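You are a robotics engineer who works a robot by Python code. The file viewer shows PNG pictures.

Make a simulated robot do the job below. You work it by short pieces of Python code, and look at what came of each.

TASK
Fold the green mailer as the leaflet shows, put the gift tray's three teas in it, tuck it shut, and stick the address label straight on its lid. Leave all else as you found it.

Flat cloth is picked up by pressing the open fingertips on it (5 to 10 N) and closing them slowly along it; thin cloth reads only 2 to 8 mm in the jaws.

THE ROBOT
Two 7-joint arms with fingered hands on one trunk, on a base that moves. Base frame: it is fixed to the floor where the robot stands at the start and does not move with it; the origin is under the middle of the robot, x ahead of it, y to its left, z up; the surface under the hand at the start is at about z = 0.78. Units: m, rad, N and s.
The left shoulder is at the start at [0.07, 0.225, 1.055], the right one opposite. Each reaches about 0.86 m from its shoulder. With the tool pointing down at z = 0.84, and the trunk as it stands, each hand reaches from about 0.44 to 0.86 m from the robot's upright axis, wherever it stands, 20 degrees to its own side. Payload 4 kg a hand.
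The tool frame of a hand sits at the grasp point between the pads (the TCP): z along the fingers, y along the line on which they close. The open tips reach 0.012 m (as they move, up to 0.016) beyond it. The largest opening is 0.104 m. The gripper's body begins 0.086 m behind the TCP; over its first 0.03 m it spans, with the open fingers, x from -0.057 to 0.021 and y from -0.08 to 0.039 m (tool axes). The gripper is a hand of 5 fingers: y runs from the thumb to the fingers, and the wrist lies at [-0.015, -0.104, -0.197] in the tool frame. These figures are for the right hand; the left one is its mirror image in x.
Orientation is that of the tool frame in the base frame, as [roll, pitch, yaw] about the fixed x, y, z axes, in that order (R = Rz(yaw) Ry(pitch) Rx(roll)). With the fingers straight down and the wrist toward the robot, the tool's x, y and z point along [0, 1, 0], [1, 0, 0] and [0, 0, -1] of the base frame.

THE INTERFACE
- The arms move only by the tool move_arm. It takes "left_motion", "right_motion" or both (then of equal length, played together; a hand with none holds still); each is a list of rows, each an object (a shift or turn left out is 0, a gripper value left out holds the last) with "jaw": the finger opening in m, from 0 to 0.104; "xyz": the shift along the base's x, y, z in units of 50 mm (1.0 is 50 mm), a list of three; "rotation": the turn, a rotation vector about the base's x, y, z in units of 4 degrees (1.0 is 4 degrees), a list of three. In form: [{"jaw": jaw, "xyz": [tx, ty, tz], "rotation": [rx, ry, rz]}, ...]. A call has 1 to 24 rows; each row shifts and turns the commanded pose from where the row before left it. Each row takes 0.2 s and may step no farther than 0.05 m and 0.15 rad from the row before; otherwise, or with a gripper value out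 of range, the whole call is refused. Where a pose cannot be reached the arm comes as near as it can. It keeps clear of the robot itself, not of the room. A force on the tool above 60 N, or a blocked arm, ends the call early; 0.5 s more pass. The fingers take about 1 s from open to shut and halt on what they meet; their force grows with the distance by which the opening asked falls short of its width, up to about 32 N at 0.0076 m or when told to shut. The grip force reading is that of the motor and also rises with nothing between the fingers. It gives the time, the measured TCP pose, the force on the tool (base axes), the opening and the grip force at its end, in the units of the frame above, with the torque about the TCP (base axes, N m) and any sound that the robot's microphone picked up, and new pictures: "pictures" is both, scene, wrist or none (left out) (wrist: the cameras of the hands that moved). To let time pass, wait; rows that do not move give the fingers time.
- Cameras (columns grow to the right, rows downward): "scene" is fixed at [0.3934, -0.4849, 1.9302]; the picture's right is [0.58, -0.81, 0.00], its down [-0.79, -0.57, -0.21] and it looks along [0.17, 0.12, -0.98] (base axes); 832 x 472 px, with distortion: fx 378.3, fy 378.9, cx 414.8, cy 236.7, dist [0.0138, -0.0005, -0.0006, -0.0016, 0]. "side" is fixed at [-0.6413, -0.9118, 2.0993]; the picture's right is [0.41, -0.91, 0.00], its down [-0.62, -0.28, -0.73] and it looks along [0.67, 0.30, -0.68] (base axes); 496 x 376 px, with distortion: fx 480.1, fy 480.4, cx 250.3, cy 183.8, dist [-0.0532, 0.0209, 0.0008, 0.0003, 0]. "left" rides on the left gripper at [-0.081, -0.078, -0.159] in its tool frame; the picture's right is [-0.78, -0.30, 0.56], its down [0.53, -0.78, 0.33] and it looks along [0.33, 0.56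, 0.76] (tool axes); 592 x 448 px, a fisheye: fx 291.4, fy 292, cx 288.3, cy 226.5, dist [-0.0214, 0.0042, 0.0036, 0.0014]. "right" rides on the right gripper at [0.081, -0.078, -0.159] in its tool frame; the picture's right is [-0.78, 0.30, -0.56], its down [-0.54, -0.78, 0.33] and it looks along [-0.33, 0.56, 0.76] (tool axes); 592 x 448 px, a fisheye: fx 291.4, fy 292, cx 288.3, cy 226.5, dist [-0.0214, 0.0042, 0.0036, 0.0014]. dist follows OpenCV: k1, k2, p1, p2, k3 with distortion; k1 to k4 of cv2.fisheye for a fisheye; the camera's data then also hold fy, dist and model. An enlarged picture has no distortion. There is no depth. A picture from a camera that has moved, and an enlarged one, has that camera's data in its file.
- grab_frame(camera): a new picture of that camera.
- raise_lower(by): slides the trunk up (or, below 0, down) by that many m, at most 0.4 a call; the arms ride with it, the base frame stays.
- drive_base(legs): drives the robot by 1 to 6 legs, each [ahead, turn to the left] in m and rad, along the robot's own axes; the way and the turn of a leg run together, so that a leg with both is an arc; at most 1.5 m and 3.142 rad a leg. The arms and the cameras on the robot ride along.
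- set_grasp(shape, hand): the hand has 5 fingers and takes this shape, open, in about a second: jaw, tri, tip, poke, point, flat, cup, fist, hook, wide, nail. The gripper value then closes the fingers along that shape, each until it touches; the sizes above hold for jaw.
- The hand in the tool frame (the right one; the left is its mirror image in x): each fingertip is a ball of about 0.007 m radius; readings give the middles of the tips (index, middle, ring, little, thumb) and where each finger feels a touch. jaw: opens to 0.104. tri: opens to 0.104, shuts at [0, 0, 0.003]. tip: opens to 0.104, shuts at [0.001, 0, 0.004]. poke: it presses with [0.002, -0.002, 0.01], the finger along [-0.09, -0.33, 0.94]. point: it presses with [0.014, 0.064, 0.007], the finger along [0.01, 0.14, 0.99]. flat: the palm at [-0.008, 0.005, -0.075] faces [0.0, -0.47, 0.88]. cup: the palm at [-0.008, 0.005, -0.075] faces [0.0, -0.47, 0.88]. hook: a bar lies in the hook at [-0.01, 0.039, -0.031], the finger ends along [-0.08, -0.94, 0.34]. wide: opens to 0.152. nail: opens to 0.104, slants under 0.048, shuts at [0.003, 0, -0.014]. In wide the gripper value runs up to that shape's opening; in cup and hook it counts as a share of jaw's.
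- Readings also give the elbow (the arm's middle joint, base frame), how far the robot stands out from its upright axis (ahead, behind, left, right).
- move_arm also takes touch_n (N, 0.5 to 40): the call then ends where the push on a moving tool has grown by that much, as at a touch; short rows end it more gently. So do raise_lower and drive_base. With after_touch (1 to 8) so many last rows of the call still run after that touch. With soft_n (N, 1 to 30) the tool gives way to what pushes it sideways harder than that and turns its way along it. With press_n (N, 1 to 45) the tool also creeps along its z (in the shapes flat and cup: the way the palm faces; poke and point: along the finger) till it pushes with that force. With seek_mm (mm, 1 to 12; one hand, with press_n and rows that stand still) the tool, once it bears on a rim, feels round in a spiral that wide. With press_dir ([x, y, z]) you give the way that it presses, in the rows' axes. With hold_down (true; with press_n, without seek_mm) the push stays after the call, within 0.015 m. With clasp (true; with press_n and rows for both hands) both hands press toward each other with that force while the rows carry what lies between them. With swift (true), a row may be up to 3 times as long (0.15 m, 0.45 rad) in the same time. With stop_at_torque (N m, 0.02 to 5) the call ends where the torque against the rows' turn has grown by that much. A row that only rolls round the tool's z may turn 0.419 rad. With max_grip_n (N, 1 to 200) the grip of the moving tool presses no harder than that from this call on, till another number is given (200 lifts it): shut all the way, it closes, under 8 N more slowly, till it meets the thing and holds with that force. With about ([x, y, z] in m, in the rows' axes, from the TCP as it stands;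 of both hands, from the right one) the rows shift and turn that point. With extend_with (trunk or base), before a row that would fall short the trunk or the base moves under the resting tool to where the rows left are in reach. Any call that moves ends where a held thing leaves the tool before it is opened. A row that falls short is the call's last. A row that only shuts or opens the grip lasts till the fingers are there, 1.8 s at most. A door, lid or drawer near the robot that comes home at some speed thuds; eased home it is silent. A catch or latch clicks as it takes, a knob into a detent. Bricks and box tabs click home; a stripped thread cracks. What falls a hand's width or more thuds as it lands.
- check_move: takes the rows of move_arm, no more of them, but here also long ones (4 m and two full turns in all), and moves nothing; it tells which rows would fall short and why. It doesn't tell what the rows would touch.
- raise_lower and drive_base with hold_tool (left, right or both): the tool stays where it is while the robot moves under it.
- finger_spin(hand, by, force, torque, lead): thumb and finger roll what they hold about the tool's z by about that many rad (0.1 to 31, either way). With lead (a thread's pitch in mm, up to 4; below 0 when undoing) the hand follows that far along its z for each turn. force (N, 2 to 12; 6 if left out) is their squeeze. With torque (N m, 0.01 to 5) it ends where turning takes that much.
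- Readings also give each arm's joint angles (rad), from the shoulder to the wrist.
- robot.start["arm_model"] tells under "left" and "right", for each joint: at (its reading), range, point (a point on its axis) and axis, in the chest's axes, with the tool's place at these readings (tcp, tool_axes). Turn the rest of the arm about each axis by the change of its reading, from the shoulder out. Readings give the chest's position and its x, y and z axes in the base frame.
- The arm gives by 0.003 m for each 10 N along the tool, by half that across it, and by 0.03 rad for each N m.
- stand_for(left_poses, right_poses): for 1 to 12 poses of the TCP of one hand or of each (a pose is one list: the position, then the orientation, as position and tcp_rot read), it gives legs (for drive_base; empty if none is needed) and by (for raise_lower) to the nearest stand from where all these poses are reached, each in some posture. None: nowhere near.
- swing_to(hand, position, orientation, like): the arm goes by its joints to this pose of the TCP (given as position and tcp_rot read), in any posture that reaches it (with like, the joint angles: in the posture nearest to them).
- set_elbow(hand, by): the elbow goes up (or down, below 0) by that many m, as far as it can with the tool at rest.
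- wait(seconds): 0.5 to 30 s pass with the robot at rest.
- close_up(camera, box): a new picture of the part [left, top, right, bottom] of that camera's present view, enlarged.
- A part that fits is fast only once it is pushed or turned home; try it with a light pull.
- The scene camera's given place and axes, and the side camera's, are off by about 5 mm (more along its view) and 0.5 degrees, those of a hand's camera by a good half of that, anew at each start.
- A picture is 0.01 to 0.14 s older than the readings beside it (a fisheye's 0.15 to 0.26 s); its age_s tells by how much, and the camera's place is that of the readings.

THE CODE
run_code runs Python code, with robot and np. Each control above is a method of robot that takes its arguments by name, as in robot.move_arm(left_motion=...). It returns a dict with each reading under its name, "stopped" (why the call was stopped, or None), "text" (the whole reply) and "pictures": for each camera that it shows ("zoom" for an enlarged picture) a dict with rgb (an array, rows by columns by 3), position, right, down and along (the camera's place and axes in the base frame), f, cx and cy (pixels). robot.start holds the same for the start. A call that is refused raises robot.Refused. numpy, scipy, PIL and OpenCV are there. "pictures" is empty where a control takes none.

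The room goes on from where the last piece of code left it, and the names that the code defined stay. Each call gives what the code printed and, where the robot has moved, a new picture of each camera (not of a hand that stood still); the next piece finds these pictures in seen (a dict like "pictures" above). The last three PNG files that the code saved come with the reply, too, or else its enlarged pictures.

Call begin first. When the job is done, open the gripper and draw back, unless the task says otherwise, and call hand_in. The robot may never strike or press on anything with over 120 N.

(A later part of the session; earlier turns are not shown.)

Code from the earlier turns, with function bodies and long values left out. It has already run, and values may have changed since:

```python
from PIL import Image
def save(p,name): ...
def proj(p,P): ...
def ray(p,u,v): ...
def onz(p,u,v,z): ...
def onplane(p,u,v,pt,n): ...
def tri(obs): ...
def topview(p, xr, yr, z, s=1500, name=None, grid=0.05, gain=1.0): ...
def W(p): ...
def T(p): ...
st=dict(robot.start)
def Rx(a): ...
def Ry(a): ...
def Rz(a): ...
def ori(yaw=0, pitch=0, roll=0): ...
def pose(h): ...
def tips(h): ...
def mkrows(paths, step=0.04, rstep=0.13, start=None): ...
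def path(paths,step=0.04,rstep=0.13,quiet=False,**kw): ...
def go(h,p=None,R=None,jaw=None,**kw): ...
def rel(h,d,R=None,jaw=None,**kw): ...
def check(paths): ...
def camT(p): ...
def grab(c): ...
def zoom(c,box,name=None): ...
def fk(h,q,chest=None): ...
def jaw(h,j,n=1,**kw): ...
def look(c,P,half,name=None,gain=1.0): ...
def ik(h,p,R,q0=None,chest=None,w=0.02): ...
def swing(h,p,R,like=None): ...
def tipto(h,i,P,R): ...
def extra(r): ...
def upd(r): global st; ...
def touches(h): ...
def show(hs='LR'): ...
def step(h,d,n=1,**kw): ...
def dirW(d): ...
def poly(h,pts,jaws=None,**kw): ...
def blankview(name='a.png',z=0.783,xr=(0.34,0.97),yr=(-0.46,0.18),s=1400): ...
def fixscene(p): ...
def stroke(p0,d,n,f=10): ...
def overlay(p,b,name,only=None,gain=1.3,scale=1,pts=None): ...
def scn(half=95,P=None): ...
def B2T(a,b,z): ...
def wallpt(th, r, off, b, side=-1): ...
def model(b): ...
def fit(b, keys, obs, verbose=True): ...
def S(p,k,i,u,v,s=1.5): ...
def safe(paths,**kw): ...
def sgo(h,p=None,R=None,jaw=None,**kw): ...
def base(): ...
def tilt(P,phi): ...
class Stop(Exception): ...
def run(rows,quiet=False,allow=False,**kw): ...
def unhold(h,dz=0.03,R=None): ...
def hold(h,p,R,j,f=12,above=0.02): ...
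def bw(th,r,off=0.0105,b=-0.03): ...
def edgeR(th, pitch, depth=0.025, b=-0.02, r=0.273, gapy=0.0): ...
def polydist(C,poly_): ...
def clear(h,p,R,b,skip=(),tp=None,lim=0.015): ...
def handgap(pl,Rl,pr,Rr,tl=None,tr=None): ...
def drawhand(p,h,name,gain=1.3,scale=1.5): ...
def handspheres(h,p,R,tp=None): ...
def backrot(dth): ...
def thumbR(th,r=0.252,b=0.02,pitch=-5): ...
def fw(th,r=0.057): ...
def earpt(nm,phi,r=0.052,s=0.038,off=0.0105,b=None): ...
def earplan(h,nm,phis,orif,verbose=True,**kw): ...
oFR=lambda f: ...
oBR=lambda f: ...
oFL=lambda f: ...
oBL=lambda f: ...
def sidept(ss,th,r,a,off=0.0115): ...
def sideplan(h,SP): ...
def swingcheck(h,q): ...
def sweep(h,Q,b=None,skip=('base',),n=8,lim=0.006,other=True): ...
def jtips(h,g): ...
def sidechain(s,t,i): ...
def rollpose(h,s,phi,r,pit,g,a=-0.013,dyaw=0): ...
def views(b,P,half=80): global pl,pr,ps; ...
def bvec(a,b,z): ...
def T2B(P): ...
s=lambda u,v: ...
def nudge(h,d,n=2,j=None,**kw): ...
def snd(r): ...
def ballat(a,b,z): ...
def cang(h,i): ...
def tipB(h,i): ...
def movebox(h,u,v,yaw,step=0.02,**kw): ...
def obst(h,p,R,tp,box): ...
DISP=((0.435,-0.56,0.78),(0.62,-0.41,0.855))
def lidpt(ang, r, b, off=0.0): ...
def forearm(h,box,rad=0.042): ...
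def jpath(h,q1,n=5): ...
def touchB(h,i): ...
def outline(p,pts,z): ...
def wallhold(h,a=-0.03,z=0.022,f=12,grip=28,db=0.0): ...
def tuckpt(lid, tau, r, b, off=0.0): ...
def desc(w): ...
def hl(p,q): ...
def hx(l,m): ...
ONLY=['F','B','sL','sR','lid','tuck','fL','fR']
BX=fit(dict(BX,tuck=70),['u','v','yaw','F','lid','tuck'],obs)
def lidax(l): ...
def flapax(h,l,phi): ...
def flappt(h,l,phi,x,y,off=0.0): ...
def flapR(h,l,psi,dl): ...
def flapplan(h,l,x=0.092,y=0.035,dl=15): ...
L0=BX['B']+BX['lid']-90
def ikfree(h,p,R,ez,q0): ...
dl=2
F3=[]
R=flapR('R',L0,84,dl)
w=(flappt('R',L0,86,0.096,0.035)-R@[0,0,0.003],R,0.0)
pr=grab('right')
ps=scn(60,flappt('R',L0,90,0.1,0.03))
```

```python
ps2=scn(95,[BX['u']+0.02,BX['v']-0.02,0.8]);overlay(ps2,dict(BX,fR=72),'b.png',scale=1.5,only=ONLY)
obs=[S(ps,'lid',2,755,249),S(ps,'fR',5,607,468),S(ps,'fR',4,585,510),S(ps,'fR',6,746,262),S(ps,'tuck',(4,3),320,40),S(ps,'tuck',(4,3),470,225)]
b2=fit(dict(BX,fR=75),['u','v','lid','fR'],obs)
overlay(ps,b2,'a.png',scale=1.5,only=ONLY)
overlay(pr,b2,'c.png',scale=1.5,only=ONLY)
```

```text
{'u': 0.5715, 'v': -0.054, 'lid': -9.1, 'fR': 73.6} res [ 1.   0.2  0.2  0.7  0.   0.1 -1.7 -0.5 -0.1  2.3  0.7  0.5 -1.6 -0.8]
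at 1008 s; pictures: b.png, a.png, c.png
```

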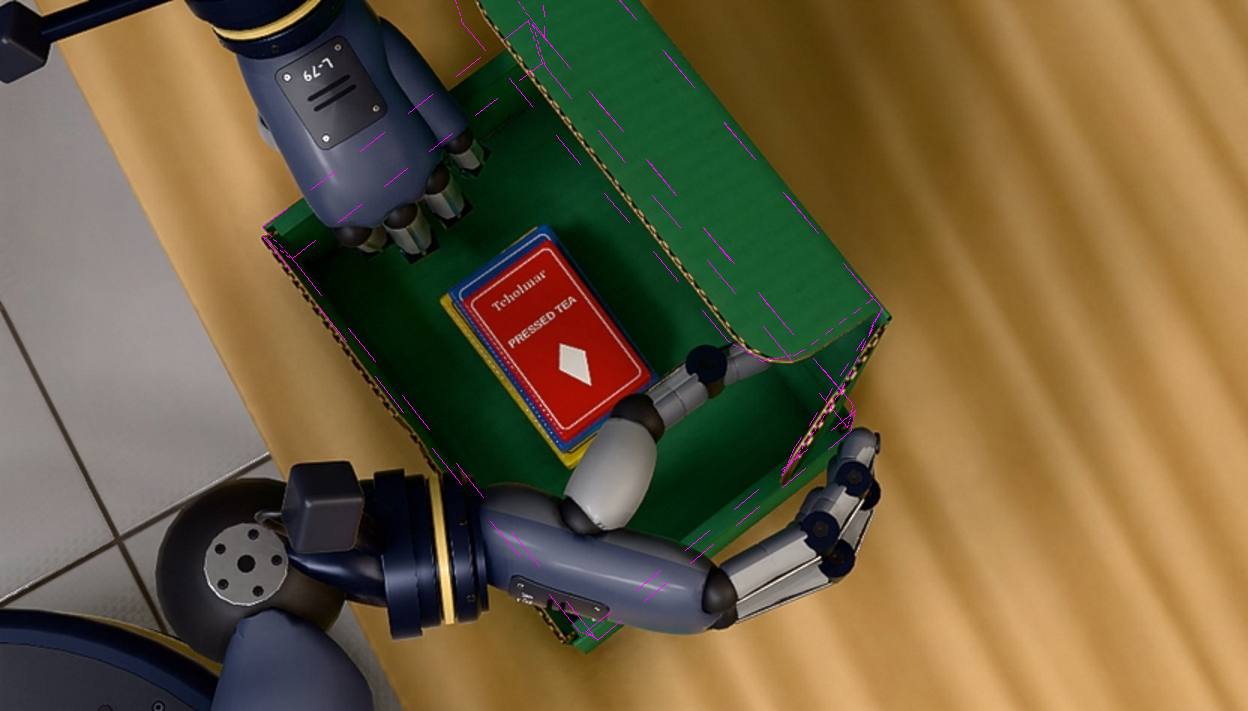

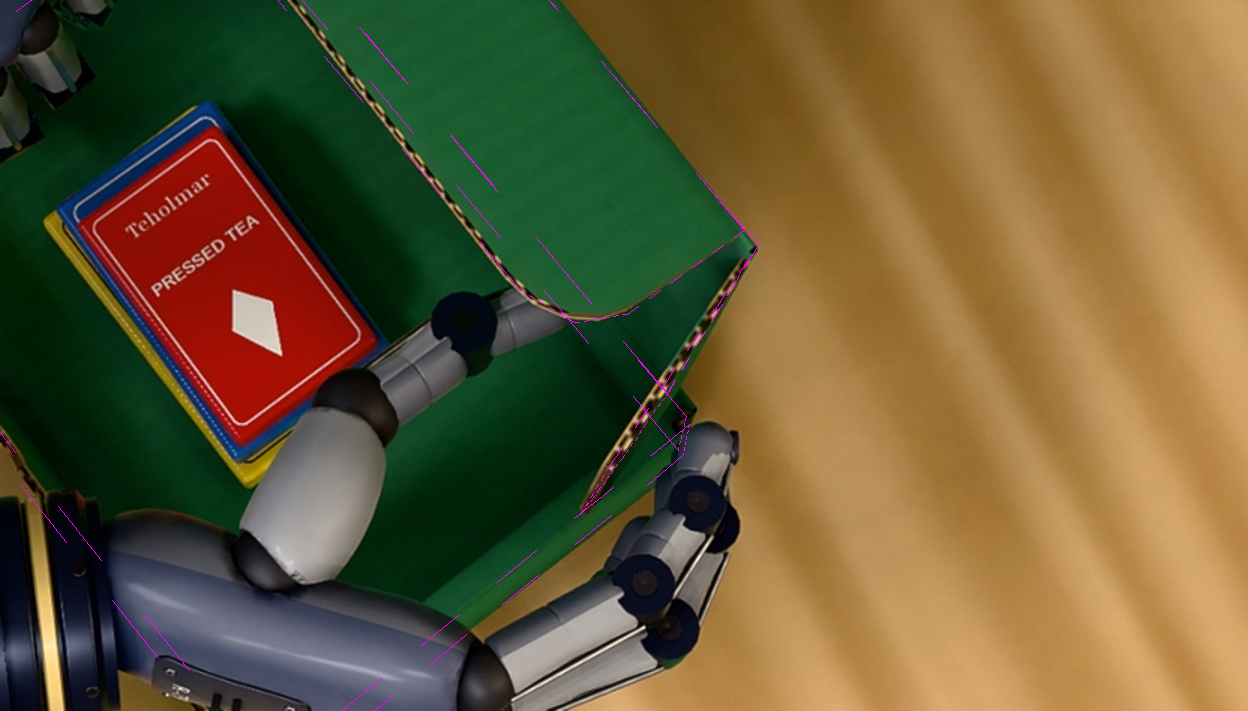

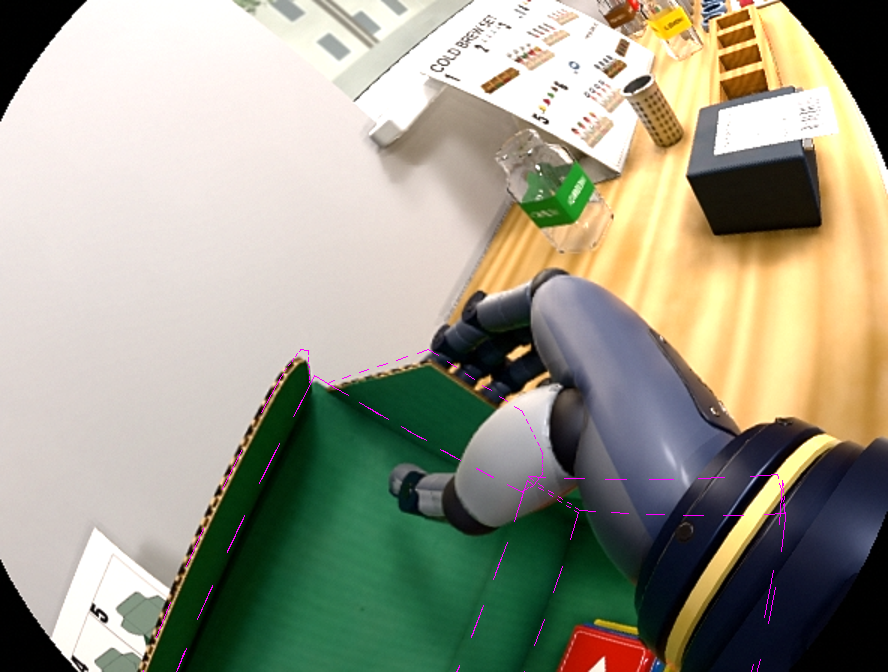

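```python
obs=[S(ps2,'F',1,262,238),S(ps2,'F',2,570,644),S(ps2,'sL',2,262,227),S(ps2,'sR',3,586,654),S(ps,'lid',2,755,249),S(ps,'fR',5,607,468),S(ps,'fR',4,585,510),S(ps,'tuck',(4,3),320,40),S(ps,'tuck',(4,3),470,225)]
BX=fit(dict(BX,fR=75),['u','v','yaw','lid','tuck','fR'],obs)
L0=BX['B']+BX['lid']-90
F4=[]
for phi,psi in[(78,84),(92,86),(105,88),(116,90),(125,92)]:
    R=flapR('R',L0,psi,dl);tp=jtips('R',0.04)
    F4.append((flappt('R',L0,phi,0.102,0.04,0.0085)-R@tp[0],R,0.04))
    print(phi,clear('R',F4[-1][0],R,dict(BX,fR=phi),lim=0.01))
for w in F4:
    safe({'R':[w]},step=0.008,rstep=0.08)
pr=grab('right');overlay(pr,dict(BX,fR=125),'a.png',scale=1.5,only=ONLY)
ps=scn(60,flappt('R',L0,90,0.1,0.03));overlay(ps,dict(BX,fR=125),'b.png',scale=1.5,only=ONLY)
```

```text
{'u': 0.5746, 'v': -0.0515, 'yaw': 8.7, 'lid': -8.6, 'tuck': 71.9, 'fR': 72.5} res [-0.1 -0.1  0.1 -0.3  0.9  0.2 -0.4 -1.  -0.2  1.5  1.1  0.1  0.7 -0.3
  0.1  0.3 -0.2  0.1 -1.6 -0.4 -0.1  0.3 -0.3]
78 [('fR', 'tip2', 1)]
92 [('fR', 'tip0', 1)]
105 [('fR', 'tip0', 1)]
116 [('fR', 'tip0', 1)]
125 [('fR', 'tip0', 1)]
  >> left_still pressing with: 12
R p [ 0.6348 -0.1378  0.9529] z [ 0.95  0.25 -0.19] y [ 0.26 -0.97 -0.02] F [-0.7 -0.9  0.3] gap 0.0413 gf 0.0 jaw touch None
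  >> left_still pressing with: 12
R p [ 0.634  -0.1287  0.9533] z [ 0.96  0.21 -0.2 ] y [ 0.21 -0.98 -0.01] F [ 0.7 -1.8 -0.3] gap 0.0416 gf 0.0 jaw touch [None, [-0.0111, 0.0212, 0.0041], None, None, None]
  >> left_still pressing with: 12
R p [ 0.631  -0.1191  0.9521] z [ 0.96  0.19 -0.2 ] y [ 0.19 -0.98 -0.01] F [-0.6 -1.1  0. ] gap 0.0423 gf 0.0 jaw touch [[0.0058, 0.0218, 0.0045], [-0.0111, 0.0215, 0.0051], None, None, None]
  >> left_still pressing with: 12
R p [ 0.6319 -0.1106  0.9513] z [ 0.97  0.15 -0.2 ] y [ 0.15 -0.99  0.  ] F [ 1.2 -1.6  1. ] gap 0.0409 gf 0.0 jaw touch [[0.0064, 0.0217, 0.006], [-0.0112, 0.021, 0.006], None, None, None]
  >> left_still pressing with: 12
R p [ 0.6328 -0.1046  0.9524] z [ 0.98  0.11 -0.19] y [ 0.12 -0.99  0.01] F [ 1.1 -2.3 -0.2] gap 0.0407 gf 0.1 jaw touch [[0.0071, 0.0231, 0.0076], [-0.011, 0.0217, 0.0063], None, None, None]
at 1013 s; pictures: scene, right, side, a.png, b.png
```

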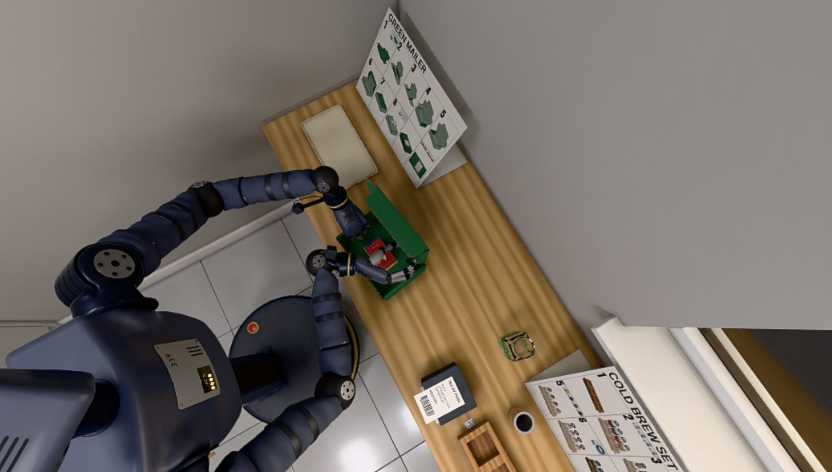

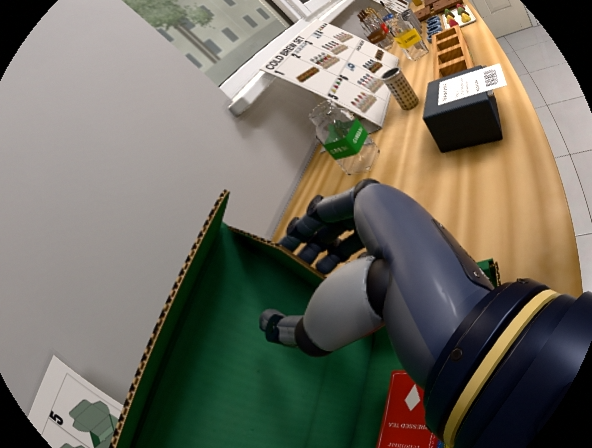

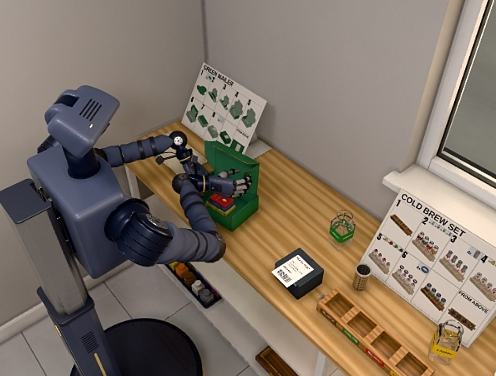

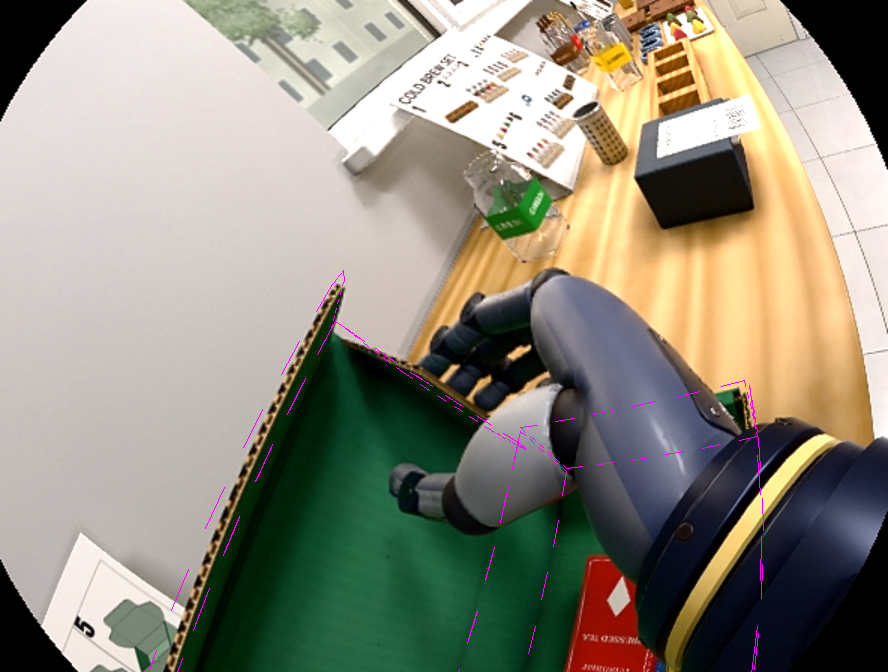

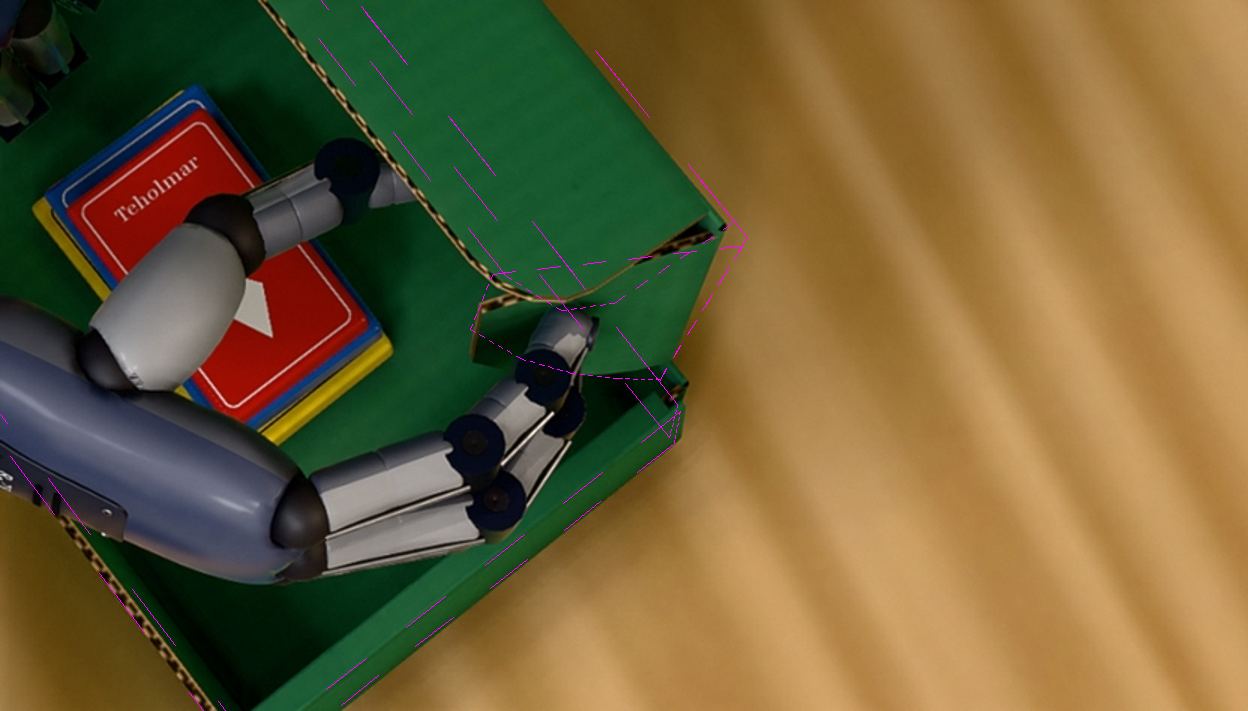

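```python
e,m=flapax('R',L0,120)
nudge('R',-m*0.0045);nudge('R',-m*0.0045)
ps=scn(60,flappt('R',L0,90,0.1,0.03));overlay(ps,dict(BX,fR=125),'b.png',scale=1.5,only=ONLY)
```

```text
>> left_still pressing with: 12
R p [ 0.6349 -0.1017  0.9522] z [ 0.98  0.11 -0.19] y [ 0.12 -0.99  0.01] F [ 1.1 -2.9  0.6] gap 0.0417 gf 0.0 jaw touch [[0.0059, 0.0223, 0.0061], [-0.0113, 0.021, 0.0056], None, None, None]
  >> left_still pressing with: 12
R p [ 0.637  -0.0964  0.952 ] z [ 0.98  0.11 -0.19] y [ 0.12 -0.99  0.01] F [-0.8 -2.5  1.4] gap 0.0416 gf 0.0 jaw touch [[0.0061, 0.0223, 0.0067], [-0.0111, 0.0217, 0.0068], None, None, None]
at 1014 s; pictures: scene, right, side, b.png
```

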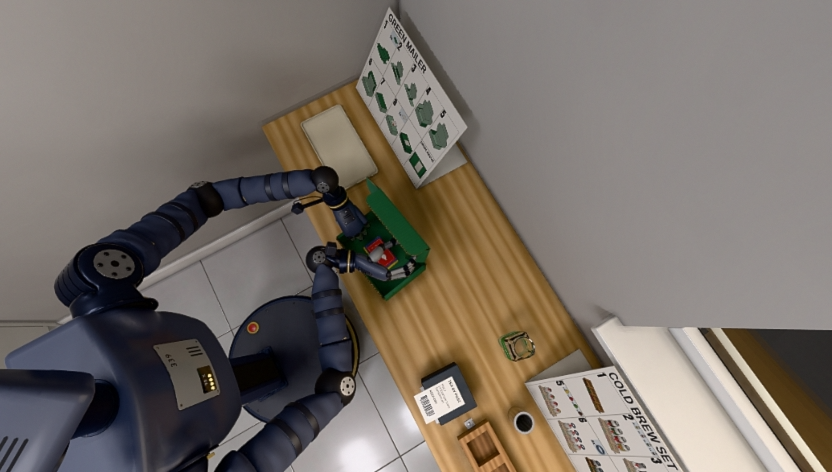

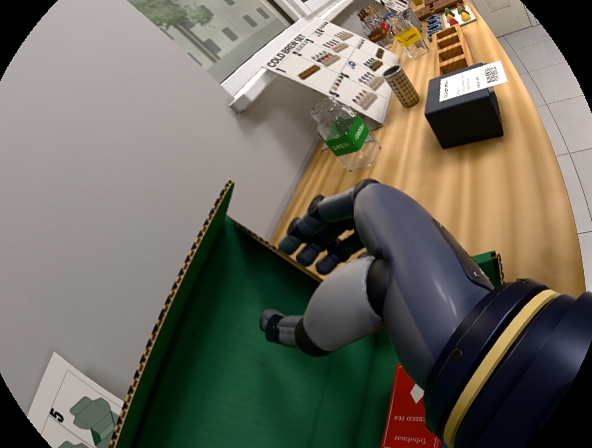

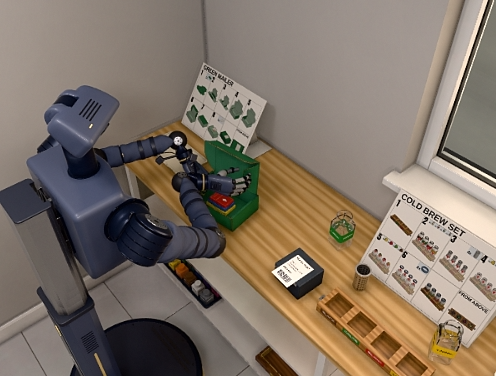

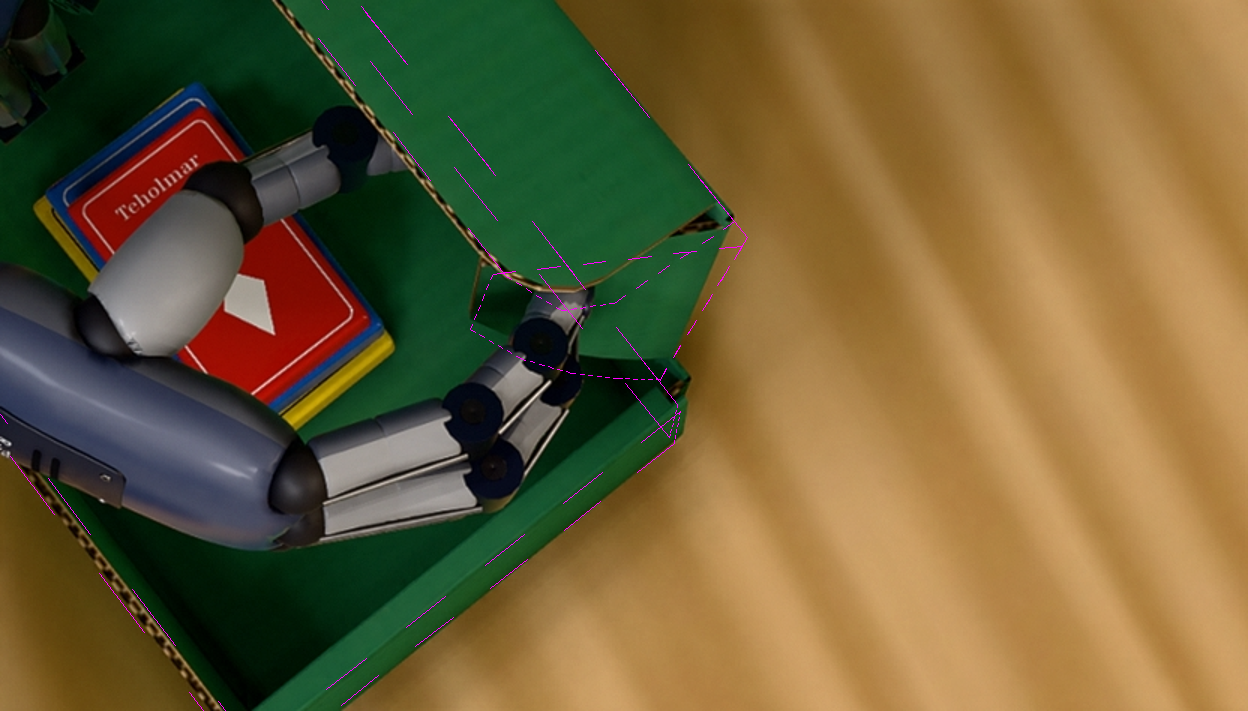

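```python
nudge('R',-m*0.002)
safe({'R':[F4[3],F4[1]]},step=0.008,quiet=True)
R=flapR('R',L0,80,dl);safe({'R':[(flappt('R',L0,80,0.098,0.03,0.004)-R@[0,0,0.003],R,0.04)]},step=0.008)
ps=scn(95,[BX['u']+0.02,BX['v']-0.02,0.8]);overlay(ps,dict(BX,fR=82),'b.png',scale=1.5,only=ONLY)
p,R=pose('R')
Q=[(p-R[:,2]*0.05,R,0.04),(p-R[:,2]*0.06+[0,-0.06,0.02],flapR('R',L0,65,dl),0.04)]
print(sweep('R',Q,b=dict(BX,fR=82)))
safe({'R':Q},step=0.02);print(st['right_joint angles'],forearm('R',DISP))
ps=scn(95,[BX['u']+0.02,BX['v']-0.02,0.8]);overlay(ps,dict(BX,fR=82),'a.png',scale=1.5,only=ONLY)
pr=grab('right');overlay(pr,dict(BX,fR=82),'c.png',scale=1.5,only=ONLY)
```

```text
>> left_still pressing with: 12
R p [ 0.6366 -0.0942  0.9526] z [ 0.98  0.11 -0.19] y [ 0.12 -0.99  0.01] F [-0.2 -2.3  0.9] gap 0.0416 gf 0.0 jaw touch [[0.0063, 0.0221, 0.007], [-0.0113, 0.0222, 0.0066], None, None, None]
  >> left_still pressing with: 12
  >> left_still pressing with: 12
R p [ 0.6508 -0.1524  0.9537] z [ 0.93  0.32 -0.19] y [ 0.32 -0.95 -0.03] F [ 0.1  0.3 -0.8] gap 0.0412 gf 0.1 jaw touch None
{}
  >> left_still pressing with: 12
R p [ 0.5953 -0.2321  0.9842] z [ 0.81  0.55 -0.18] y [ 0.55 -0.83 -0.06] F [-0.5 -0.  -0.2] gap 0.0412 gf 0.1 jaw touch None
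[0.602, 0.648, -1.229, 2.07, 2.555, 1.351, -0.173] (array([ 0.375, -0.255,  1.012]), array([ 0.27 , -0.547,  1.004]), 146)
at 1020 s; pictures: scene, right, side, b.png, a.png, c.png
```

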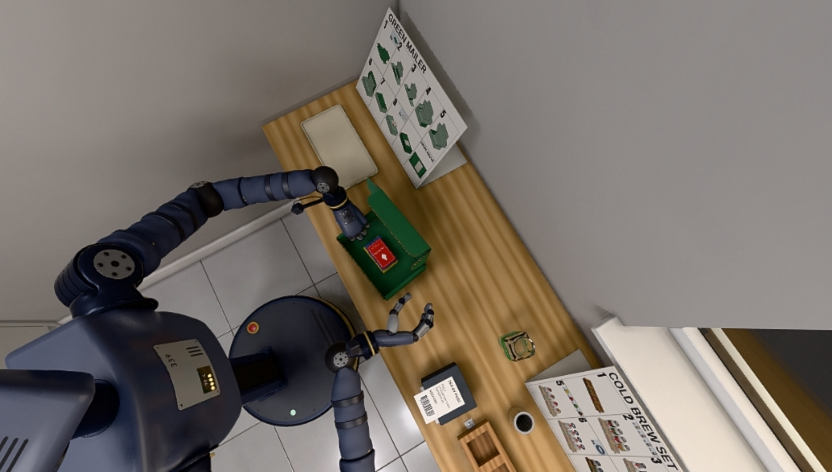

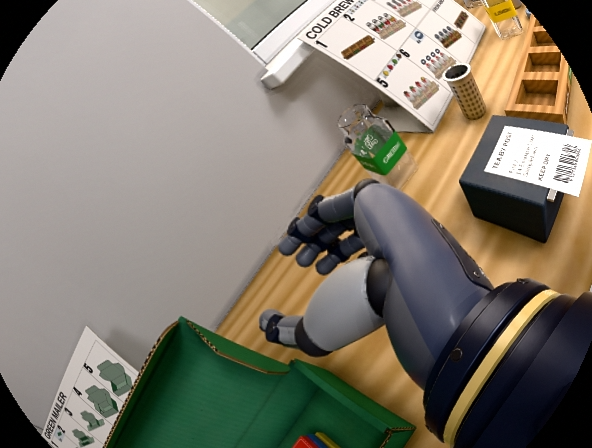

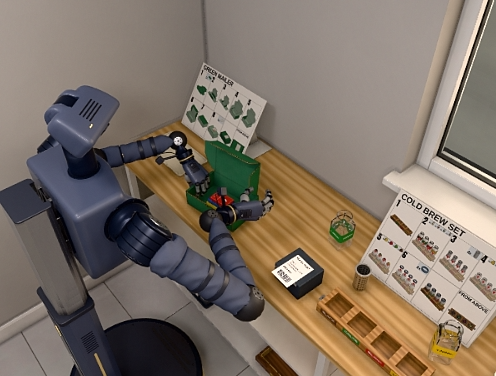

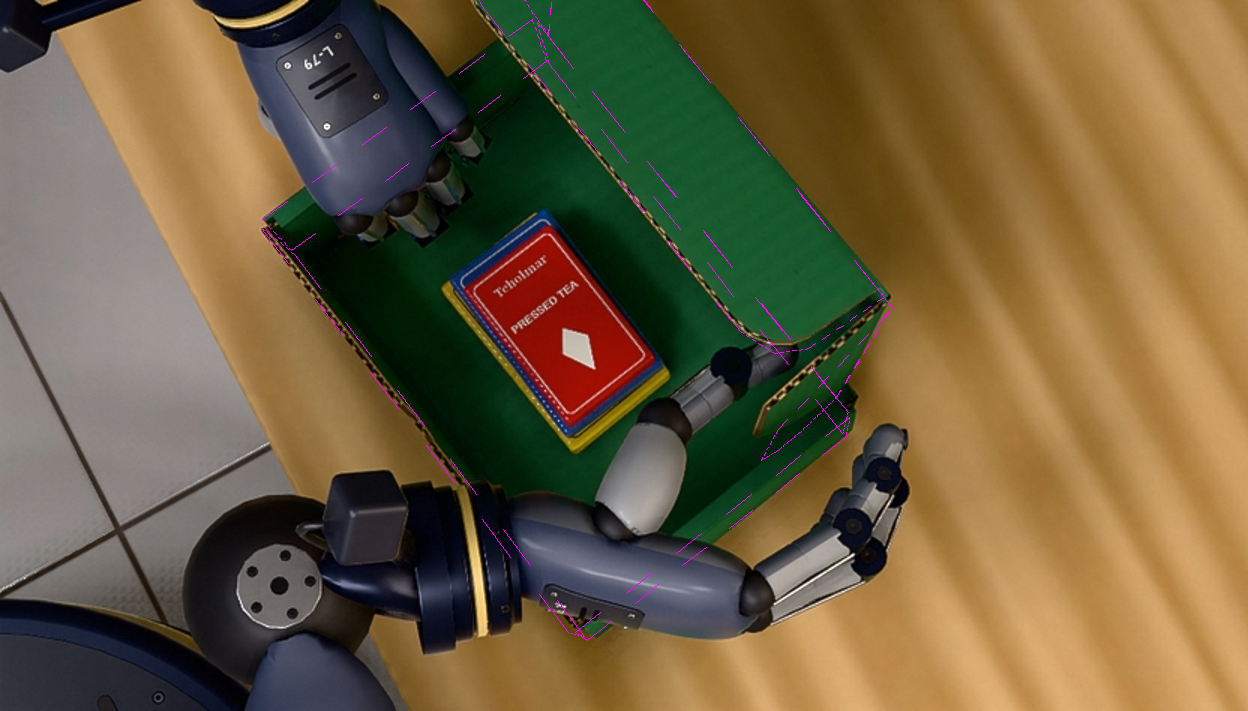

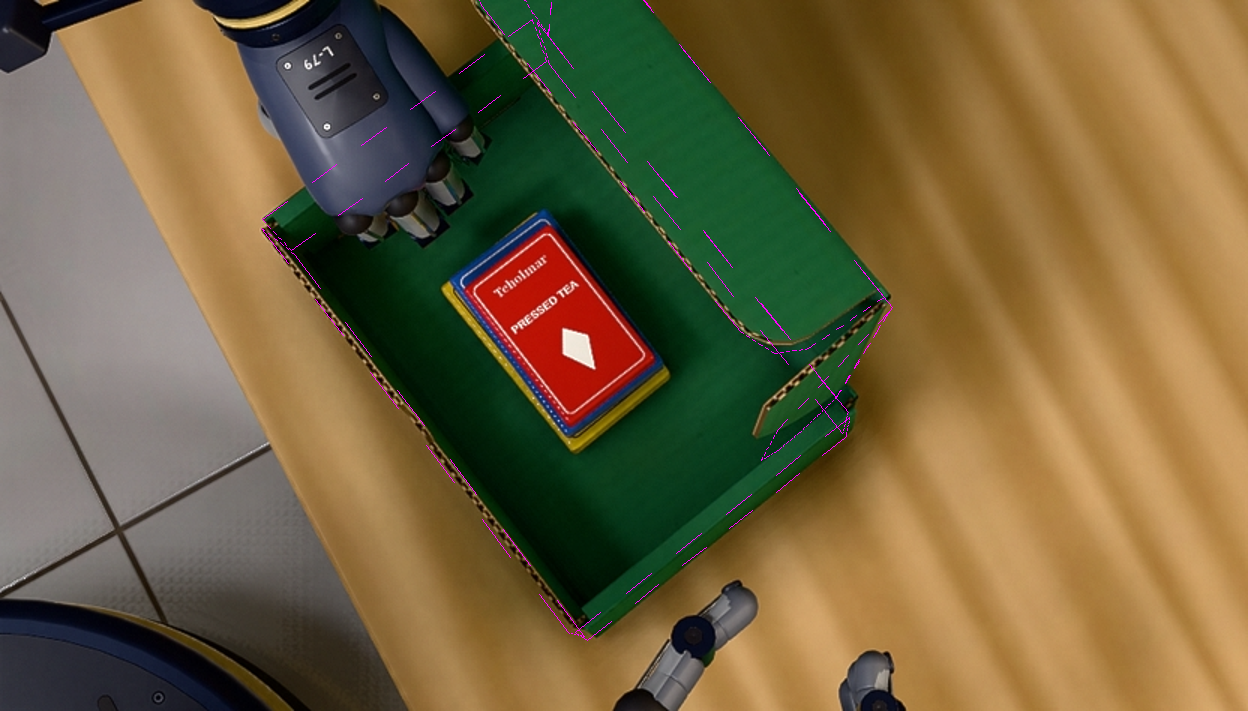

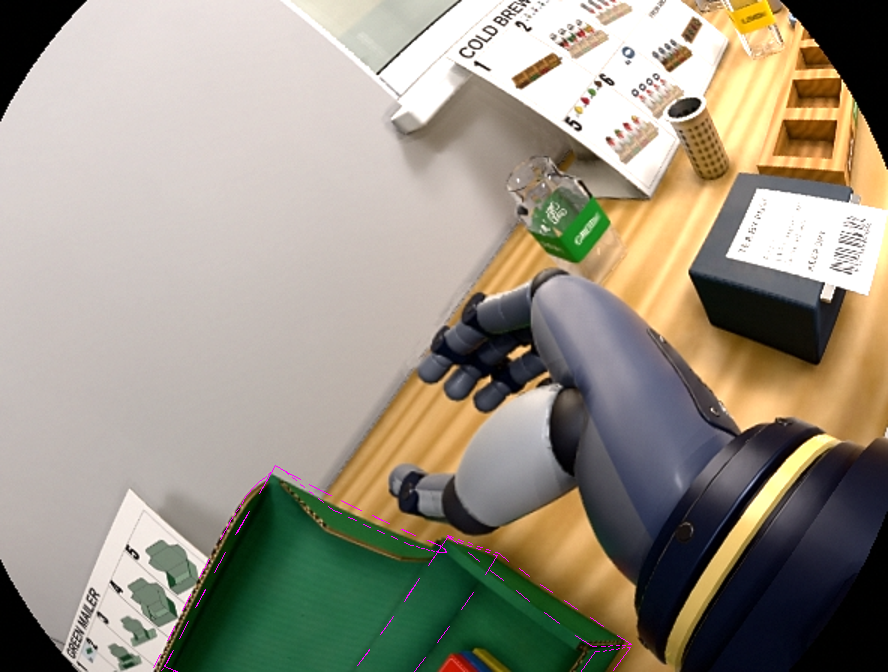

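```python
obs=[S(ps,'F',1,262,230),S(ps,'F',2,577,629),S(ps,'sL',2,262,219),S(ps,'sR',3,594,638),S(ps,'sR',0,854,427),S(ps,'lid',2,890,296),S(ps,'fR',5,765,406),S(ps,'fR',4,755,436),S(ps,'tuck',(4,3),520,62),S(ps,'tuck',(4,3),700,282)]
BX=fit(dict(BX,fR=85),['u','v','yaw','lid','tuck','fR'],obs)
L0=BX['B']+BX['lid']-90
overlay(ps,BX,'a.png',scale=1.5,only=ONLY)
lab1=zoom('right',[450,105,592,247]);Image.fromarray(lab1['rgb']).resize((1184,1184),Image.BICUBIC).save('b.png')
```

```text
{'u': 0.5766, 'v': -0.0501, 'yaw': 9.8, 'lid': -7.9, 'tuck': 73.9, 'fR': 90.1} res [ 0.3  0.   0.1  0.5  0.5  0.1 -0.1 -0.9 -0.1  1.5  0.6  0.1 -1.7  0.7
  0.   0.6 -1.   0.   0.4 -0.4  0.  -1.4  0.2  0.  -0.3  0.3]
at 1020 s; pictures: a.png, b.png
```

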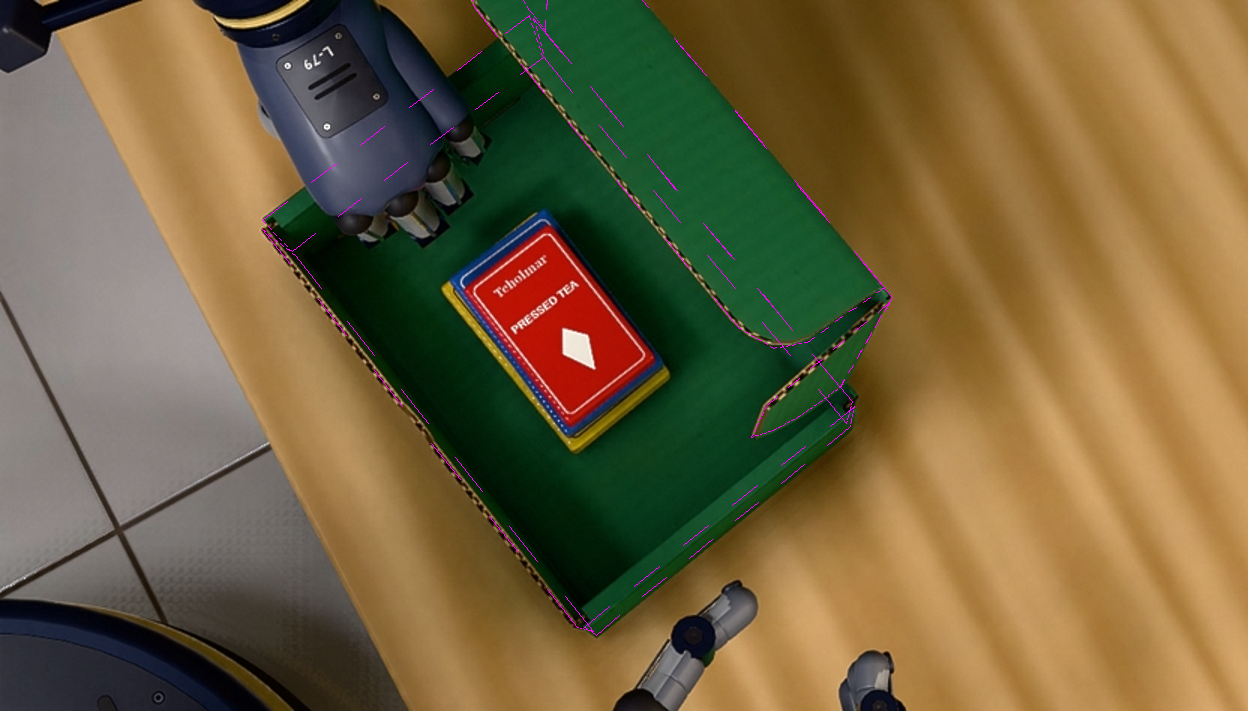

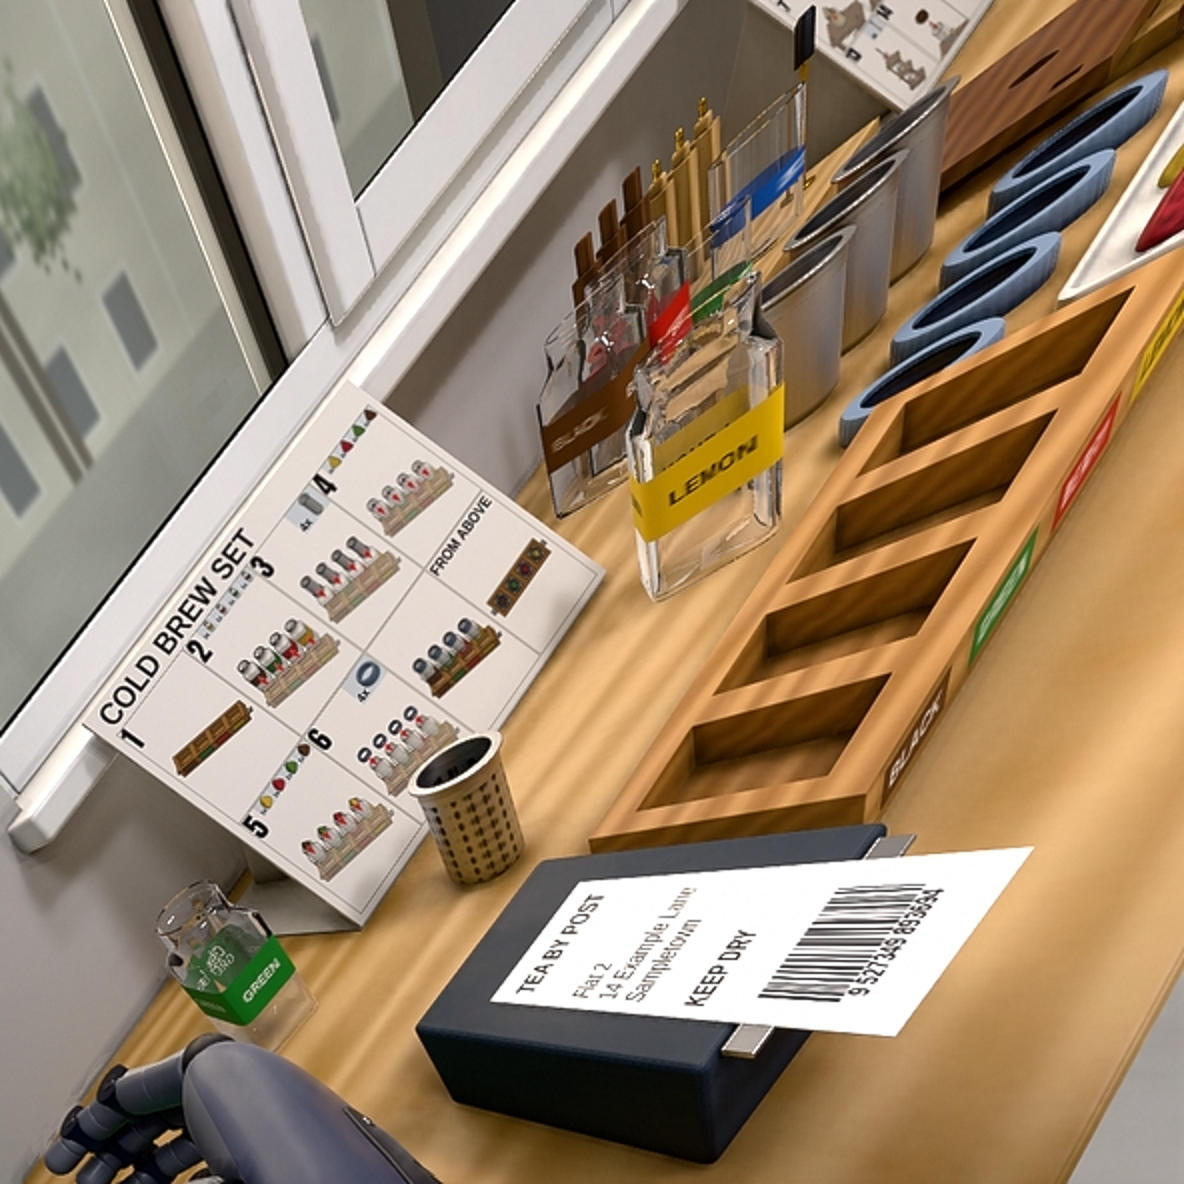

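```python
Q=[(np.array([0.63,-0.25,1.01]),flapR('R',L0,35,2),0.04),(np.array([0.667,-0.2527,1.0128]),flapR('R',L0,12,10),0.04)]
print(sweep('R',Q))
for w in Q:
    safe({'R':[w]},quiet=True);print(st['right_joint angles'])
Q=[(np.array([0.60,-0.26,1.03]),flapR('R',L0,5,45),0.04),(np.array([0.54,-0.27,1.0]),ori(85,0),0.03)]
print(sweep('R',Q));check({'R':Q});
```

```text
{}
  >> left_still pressing with: 12
[0.778, 0.955, -1.216, 1.927, 2.73, 0.452, -0.007]
  >> left_still pressing with: 12
[1.065, 0.892, -1.358, 1.513, 2.599, -0.267, 0.171]
{}
CHECK every row is in reach
right fingertips at the last pose, as now bent (base frame): [[0.383, -0.447, 0.996], [0.398, -0.455, 0.997], [0.412, -0.462, 1.001], [0.427, -0.47, 1.013], [0.361, -0.499, 0.997]]
at 1022 s; pictures: scene, right, side
```

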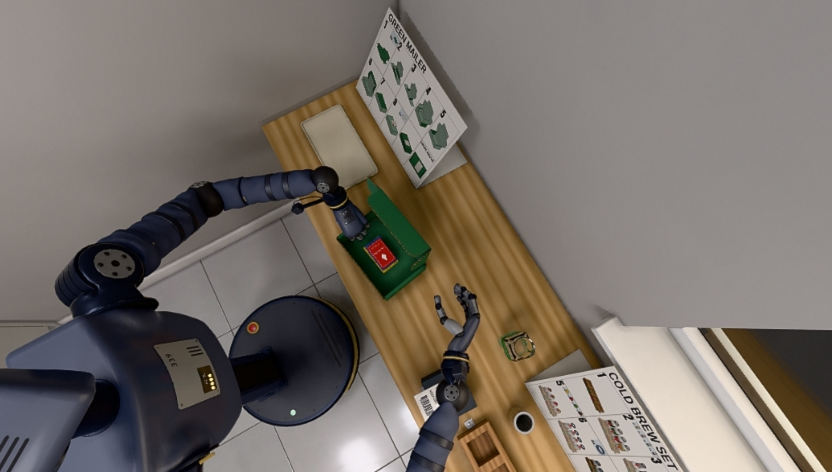

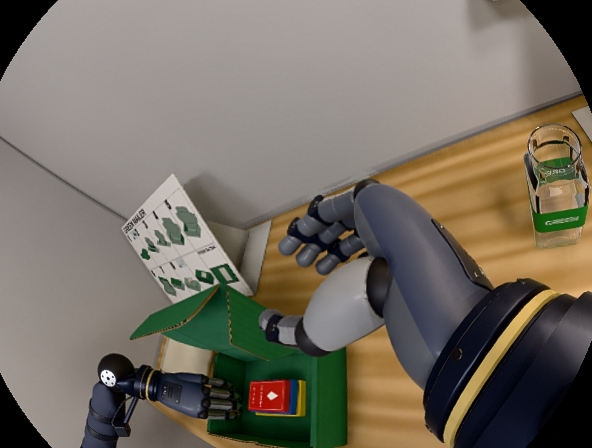

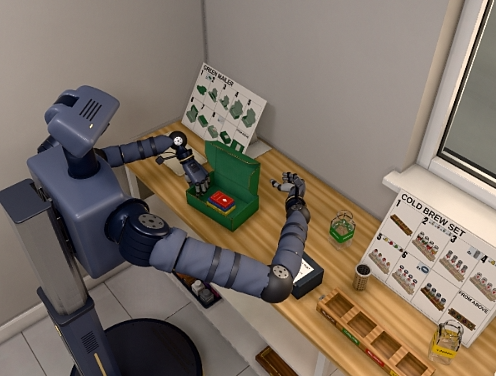

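```python
for w in Q:
    safe({'R':[w]},quiet=True);print(st['right_joint angles'])
R=ori(90+BX['yaw'],0);p=B2T(-0.04,-0.113,0.783+0.022)
Q=[(p+[0,0,0.09],R,0.03),(p,R,0.03)]
print(sweep('R',Q,lim=0.012));check({'R':Q});
```

```text
>> left_still pressing with: 12
[1.939, 0.902, -2.225, 1.813, 1.911, -0.323, 0.908]
  >> left_still pressing with: 12
[1.651, 0.859, -1.763, 1.735, 2.039, -0.93, -0.771]
{(1, 'tR'): ('tip0', 11), (1, 'iR'): ('tip0', 10), (1, 'fR'): ('palm', 12)}
CHECK every row is in reach
right fingertips at the last pose, as now bent (base frame): [[0.432, -0.365, 0.801], [0.448, -0.369, 0.801], [0.464, -0.372, 0.805], [0.48, -0.375, 0.817], [0.426, -0.41, 0.802]]
at 1027 s; pictures: scene, right, side
```

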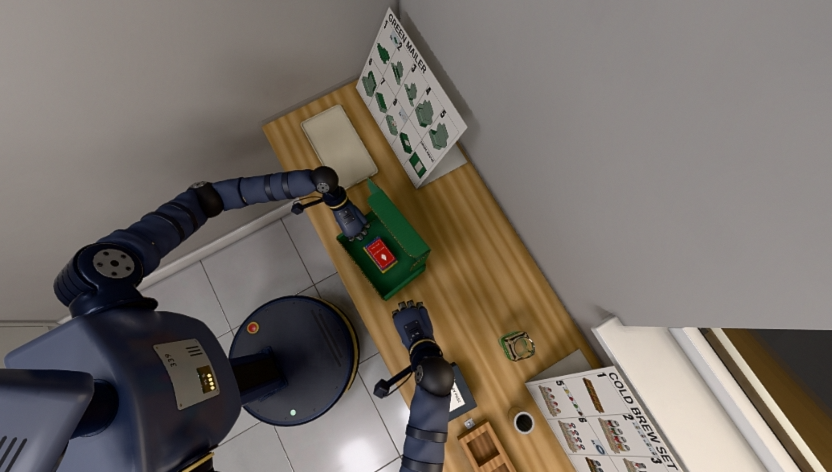

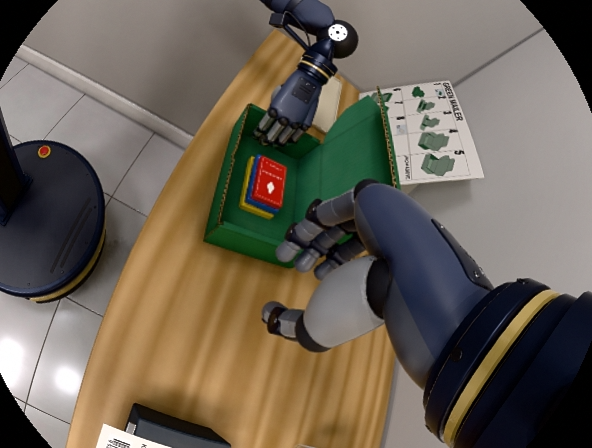

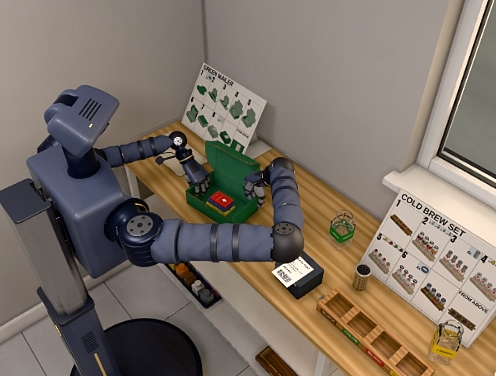

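```python
jaw('L',0.03)
unhold('L',0.10);show('L')
p,R=pose('L');safe({'L':[(p+[-0.01,0.08,0.03],R,0.04)]},quiet=True)
ps=scn(95,[BX['u']+0.02,BX['v'],0.8]);overlay(ps,BX,'a.png',scale=1.5,only=ONLY)
```

```text
L p [0.5276 0.057  0.795 ] z [-0.  0. -1.] y [ 0.06 -1.   -0.  ] F [-0.3 -0.5  0.1] gap 0.0316 gf 0.0 jaw touch None
L p [0.5257 0.0571 0.8941] z [ 0.  0. -1.] y [ 0.06 -1.   -0.  ] F [-0.2 -1.  -0.1] gap 0.0314 gf 0.1 jaw touch None
at 1030 s; pictures: scene, left, side, a.png
```

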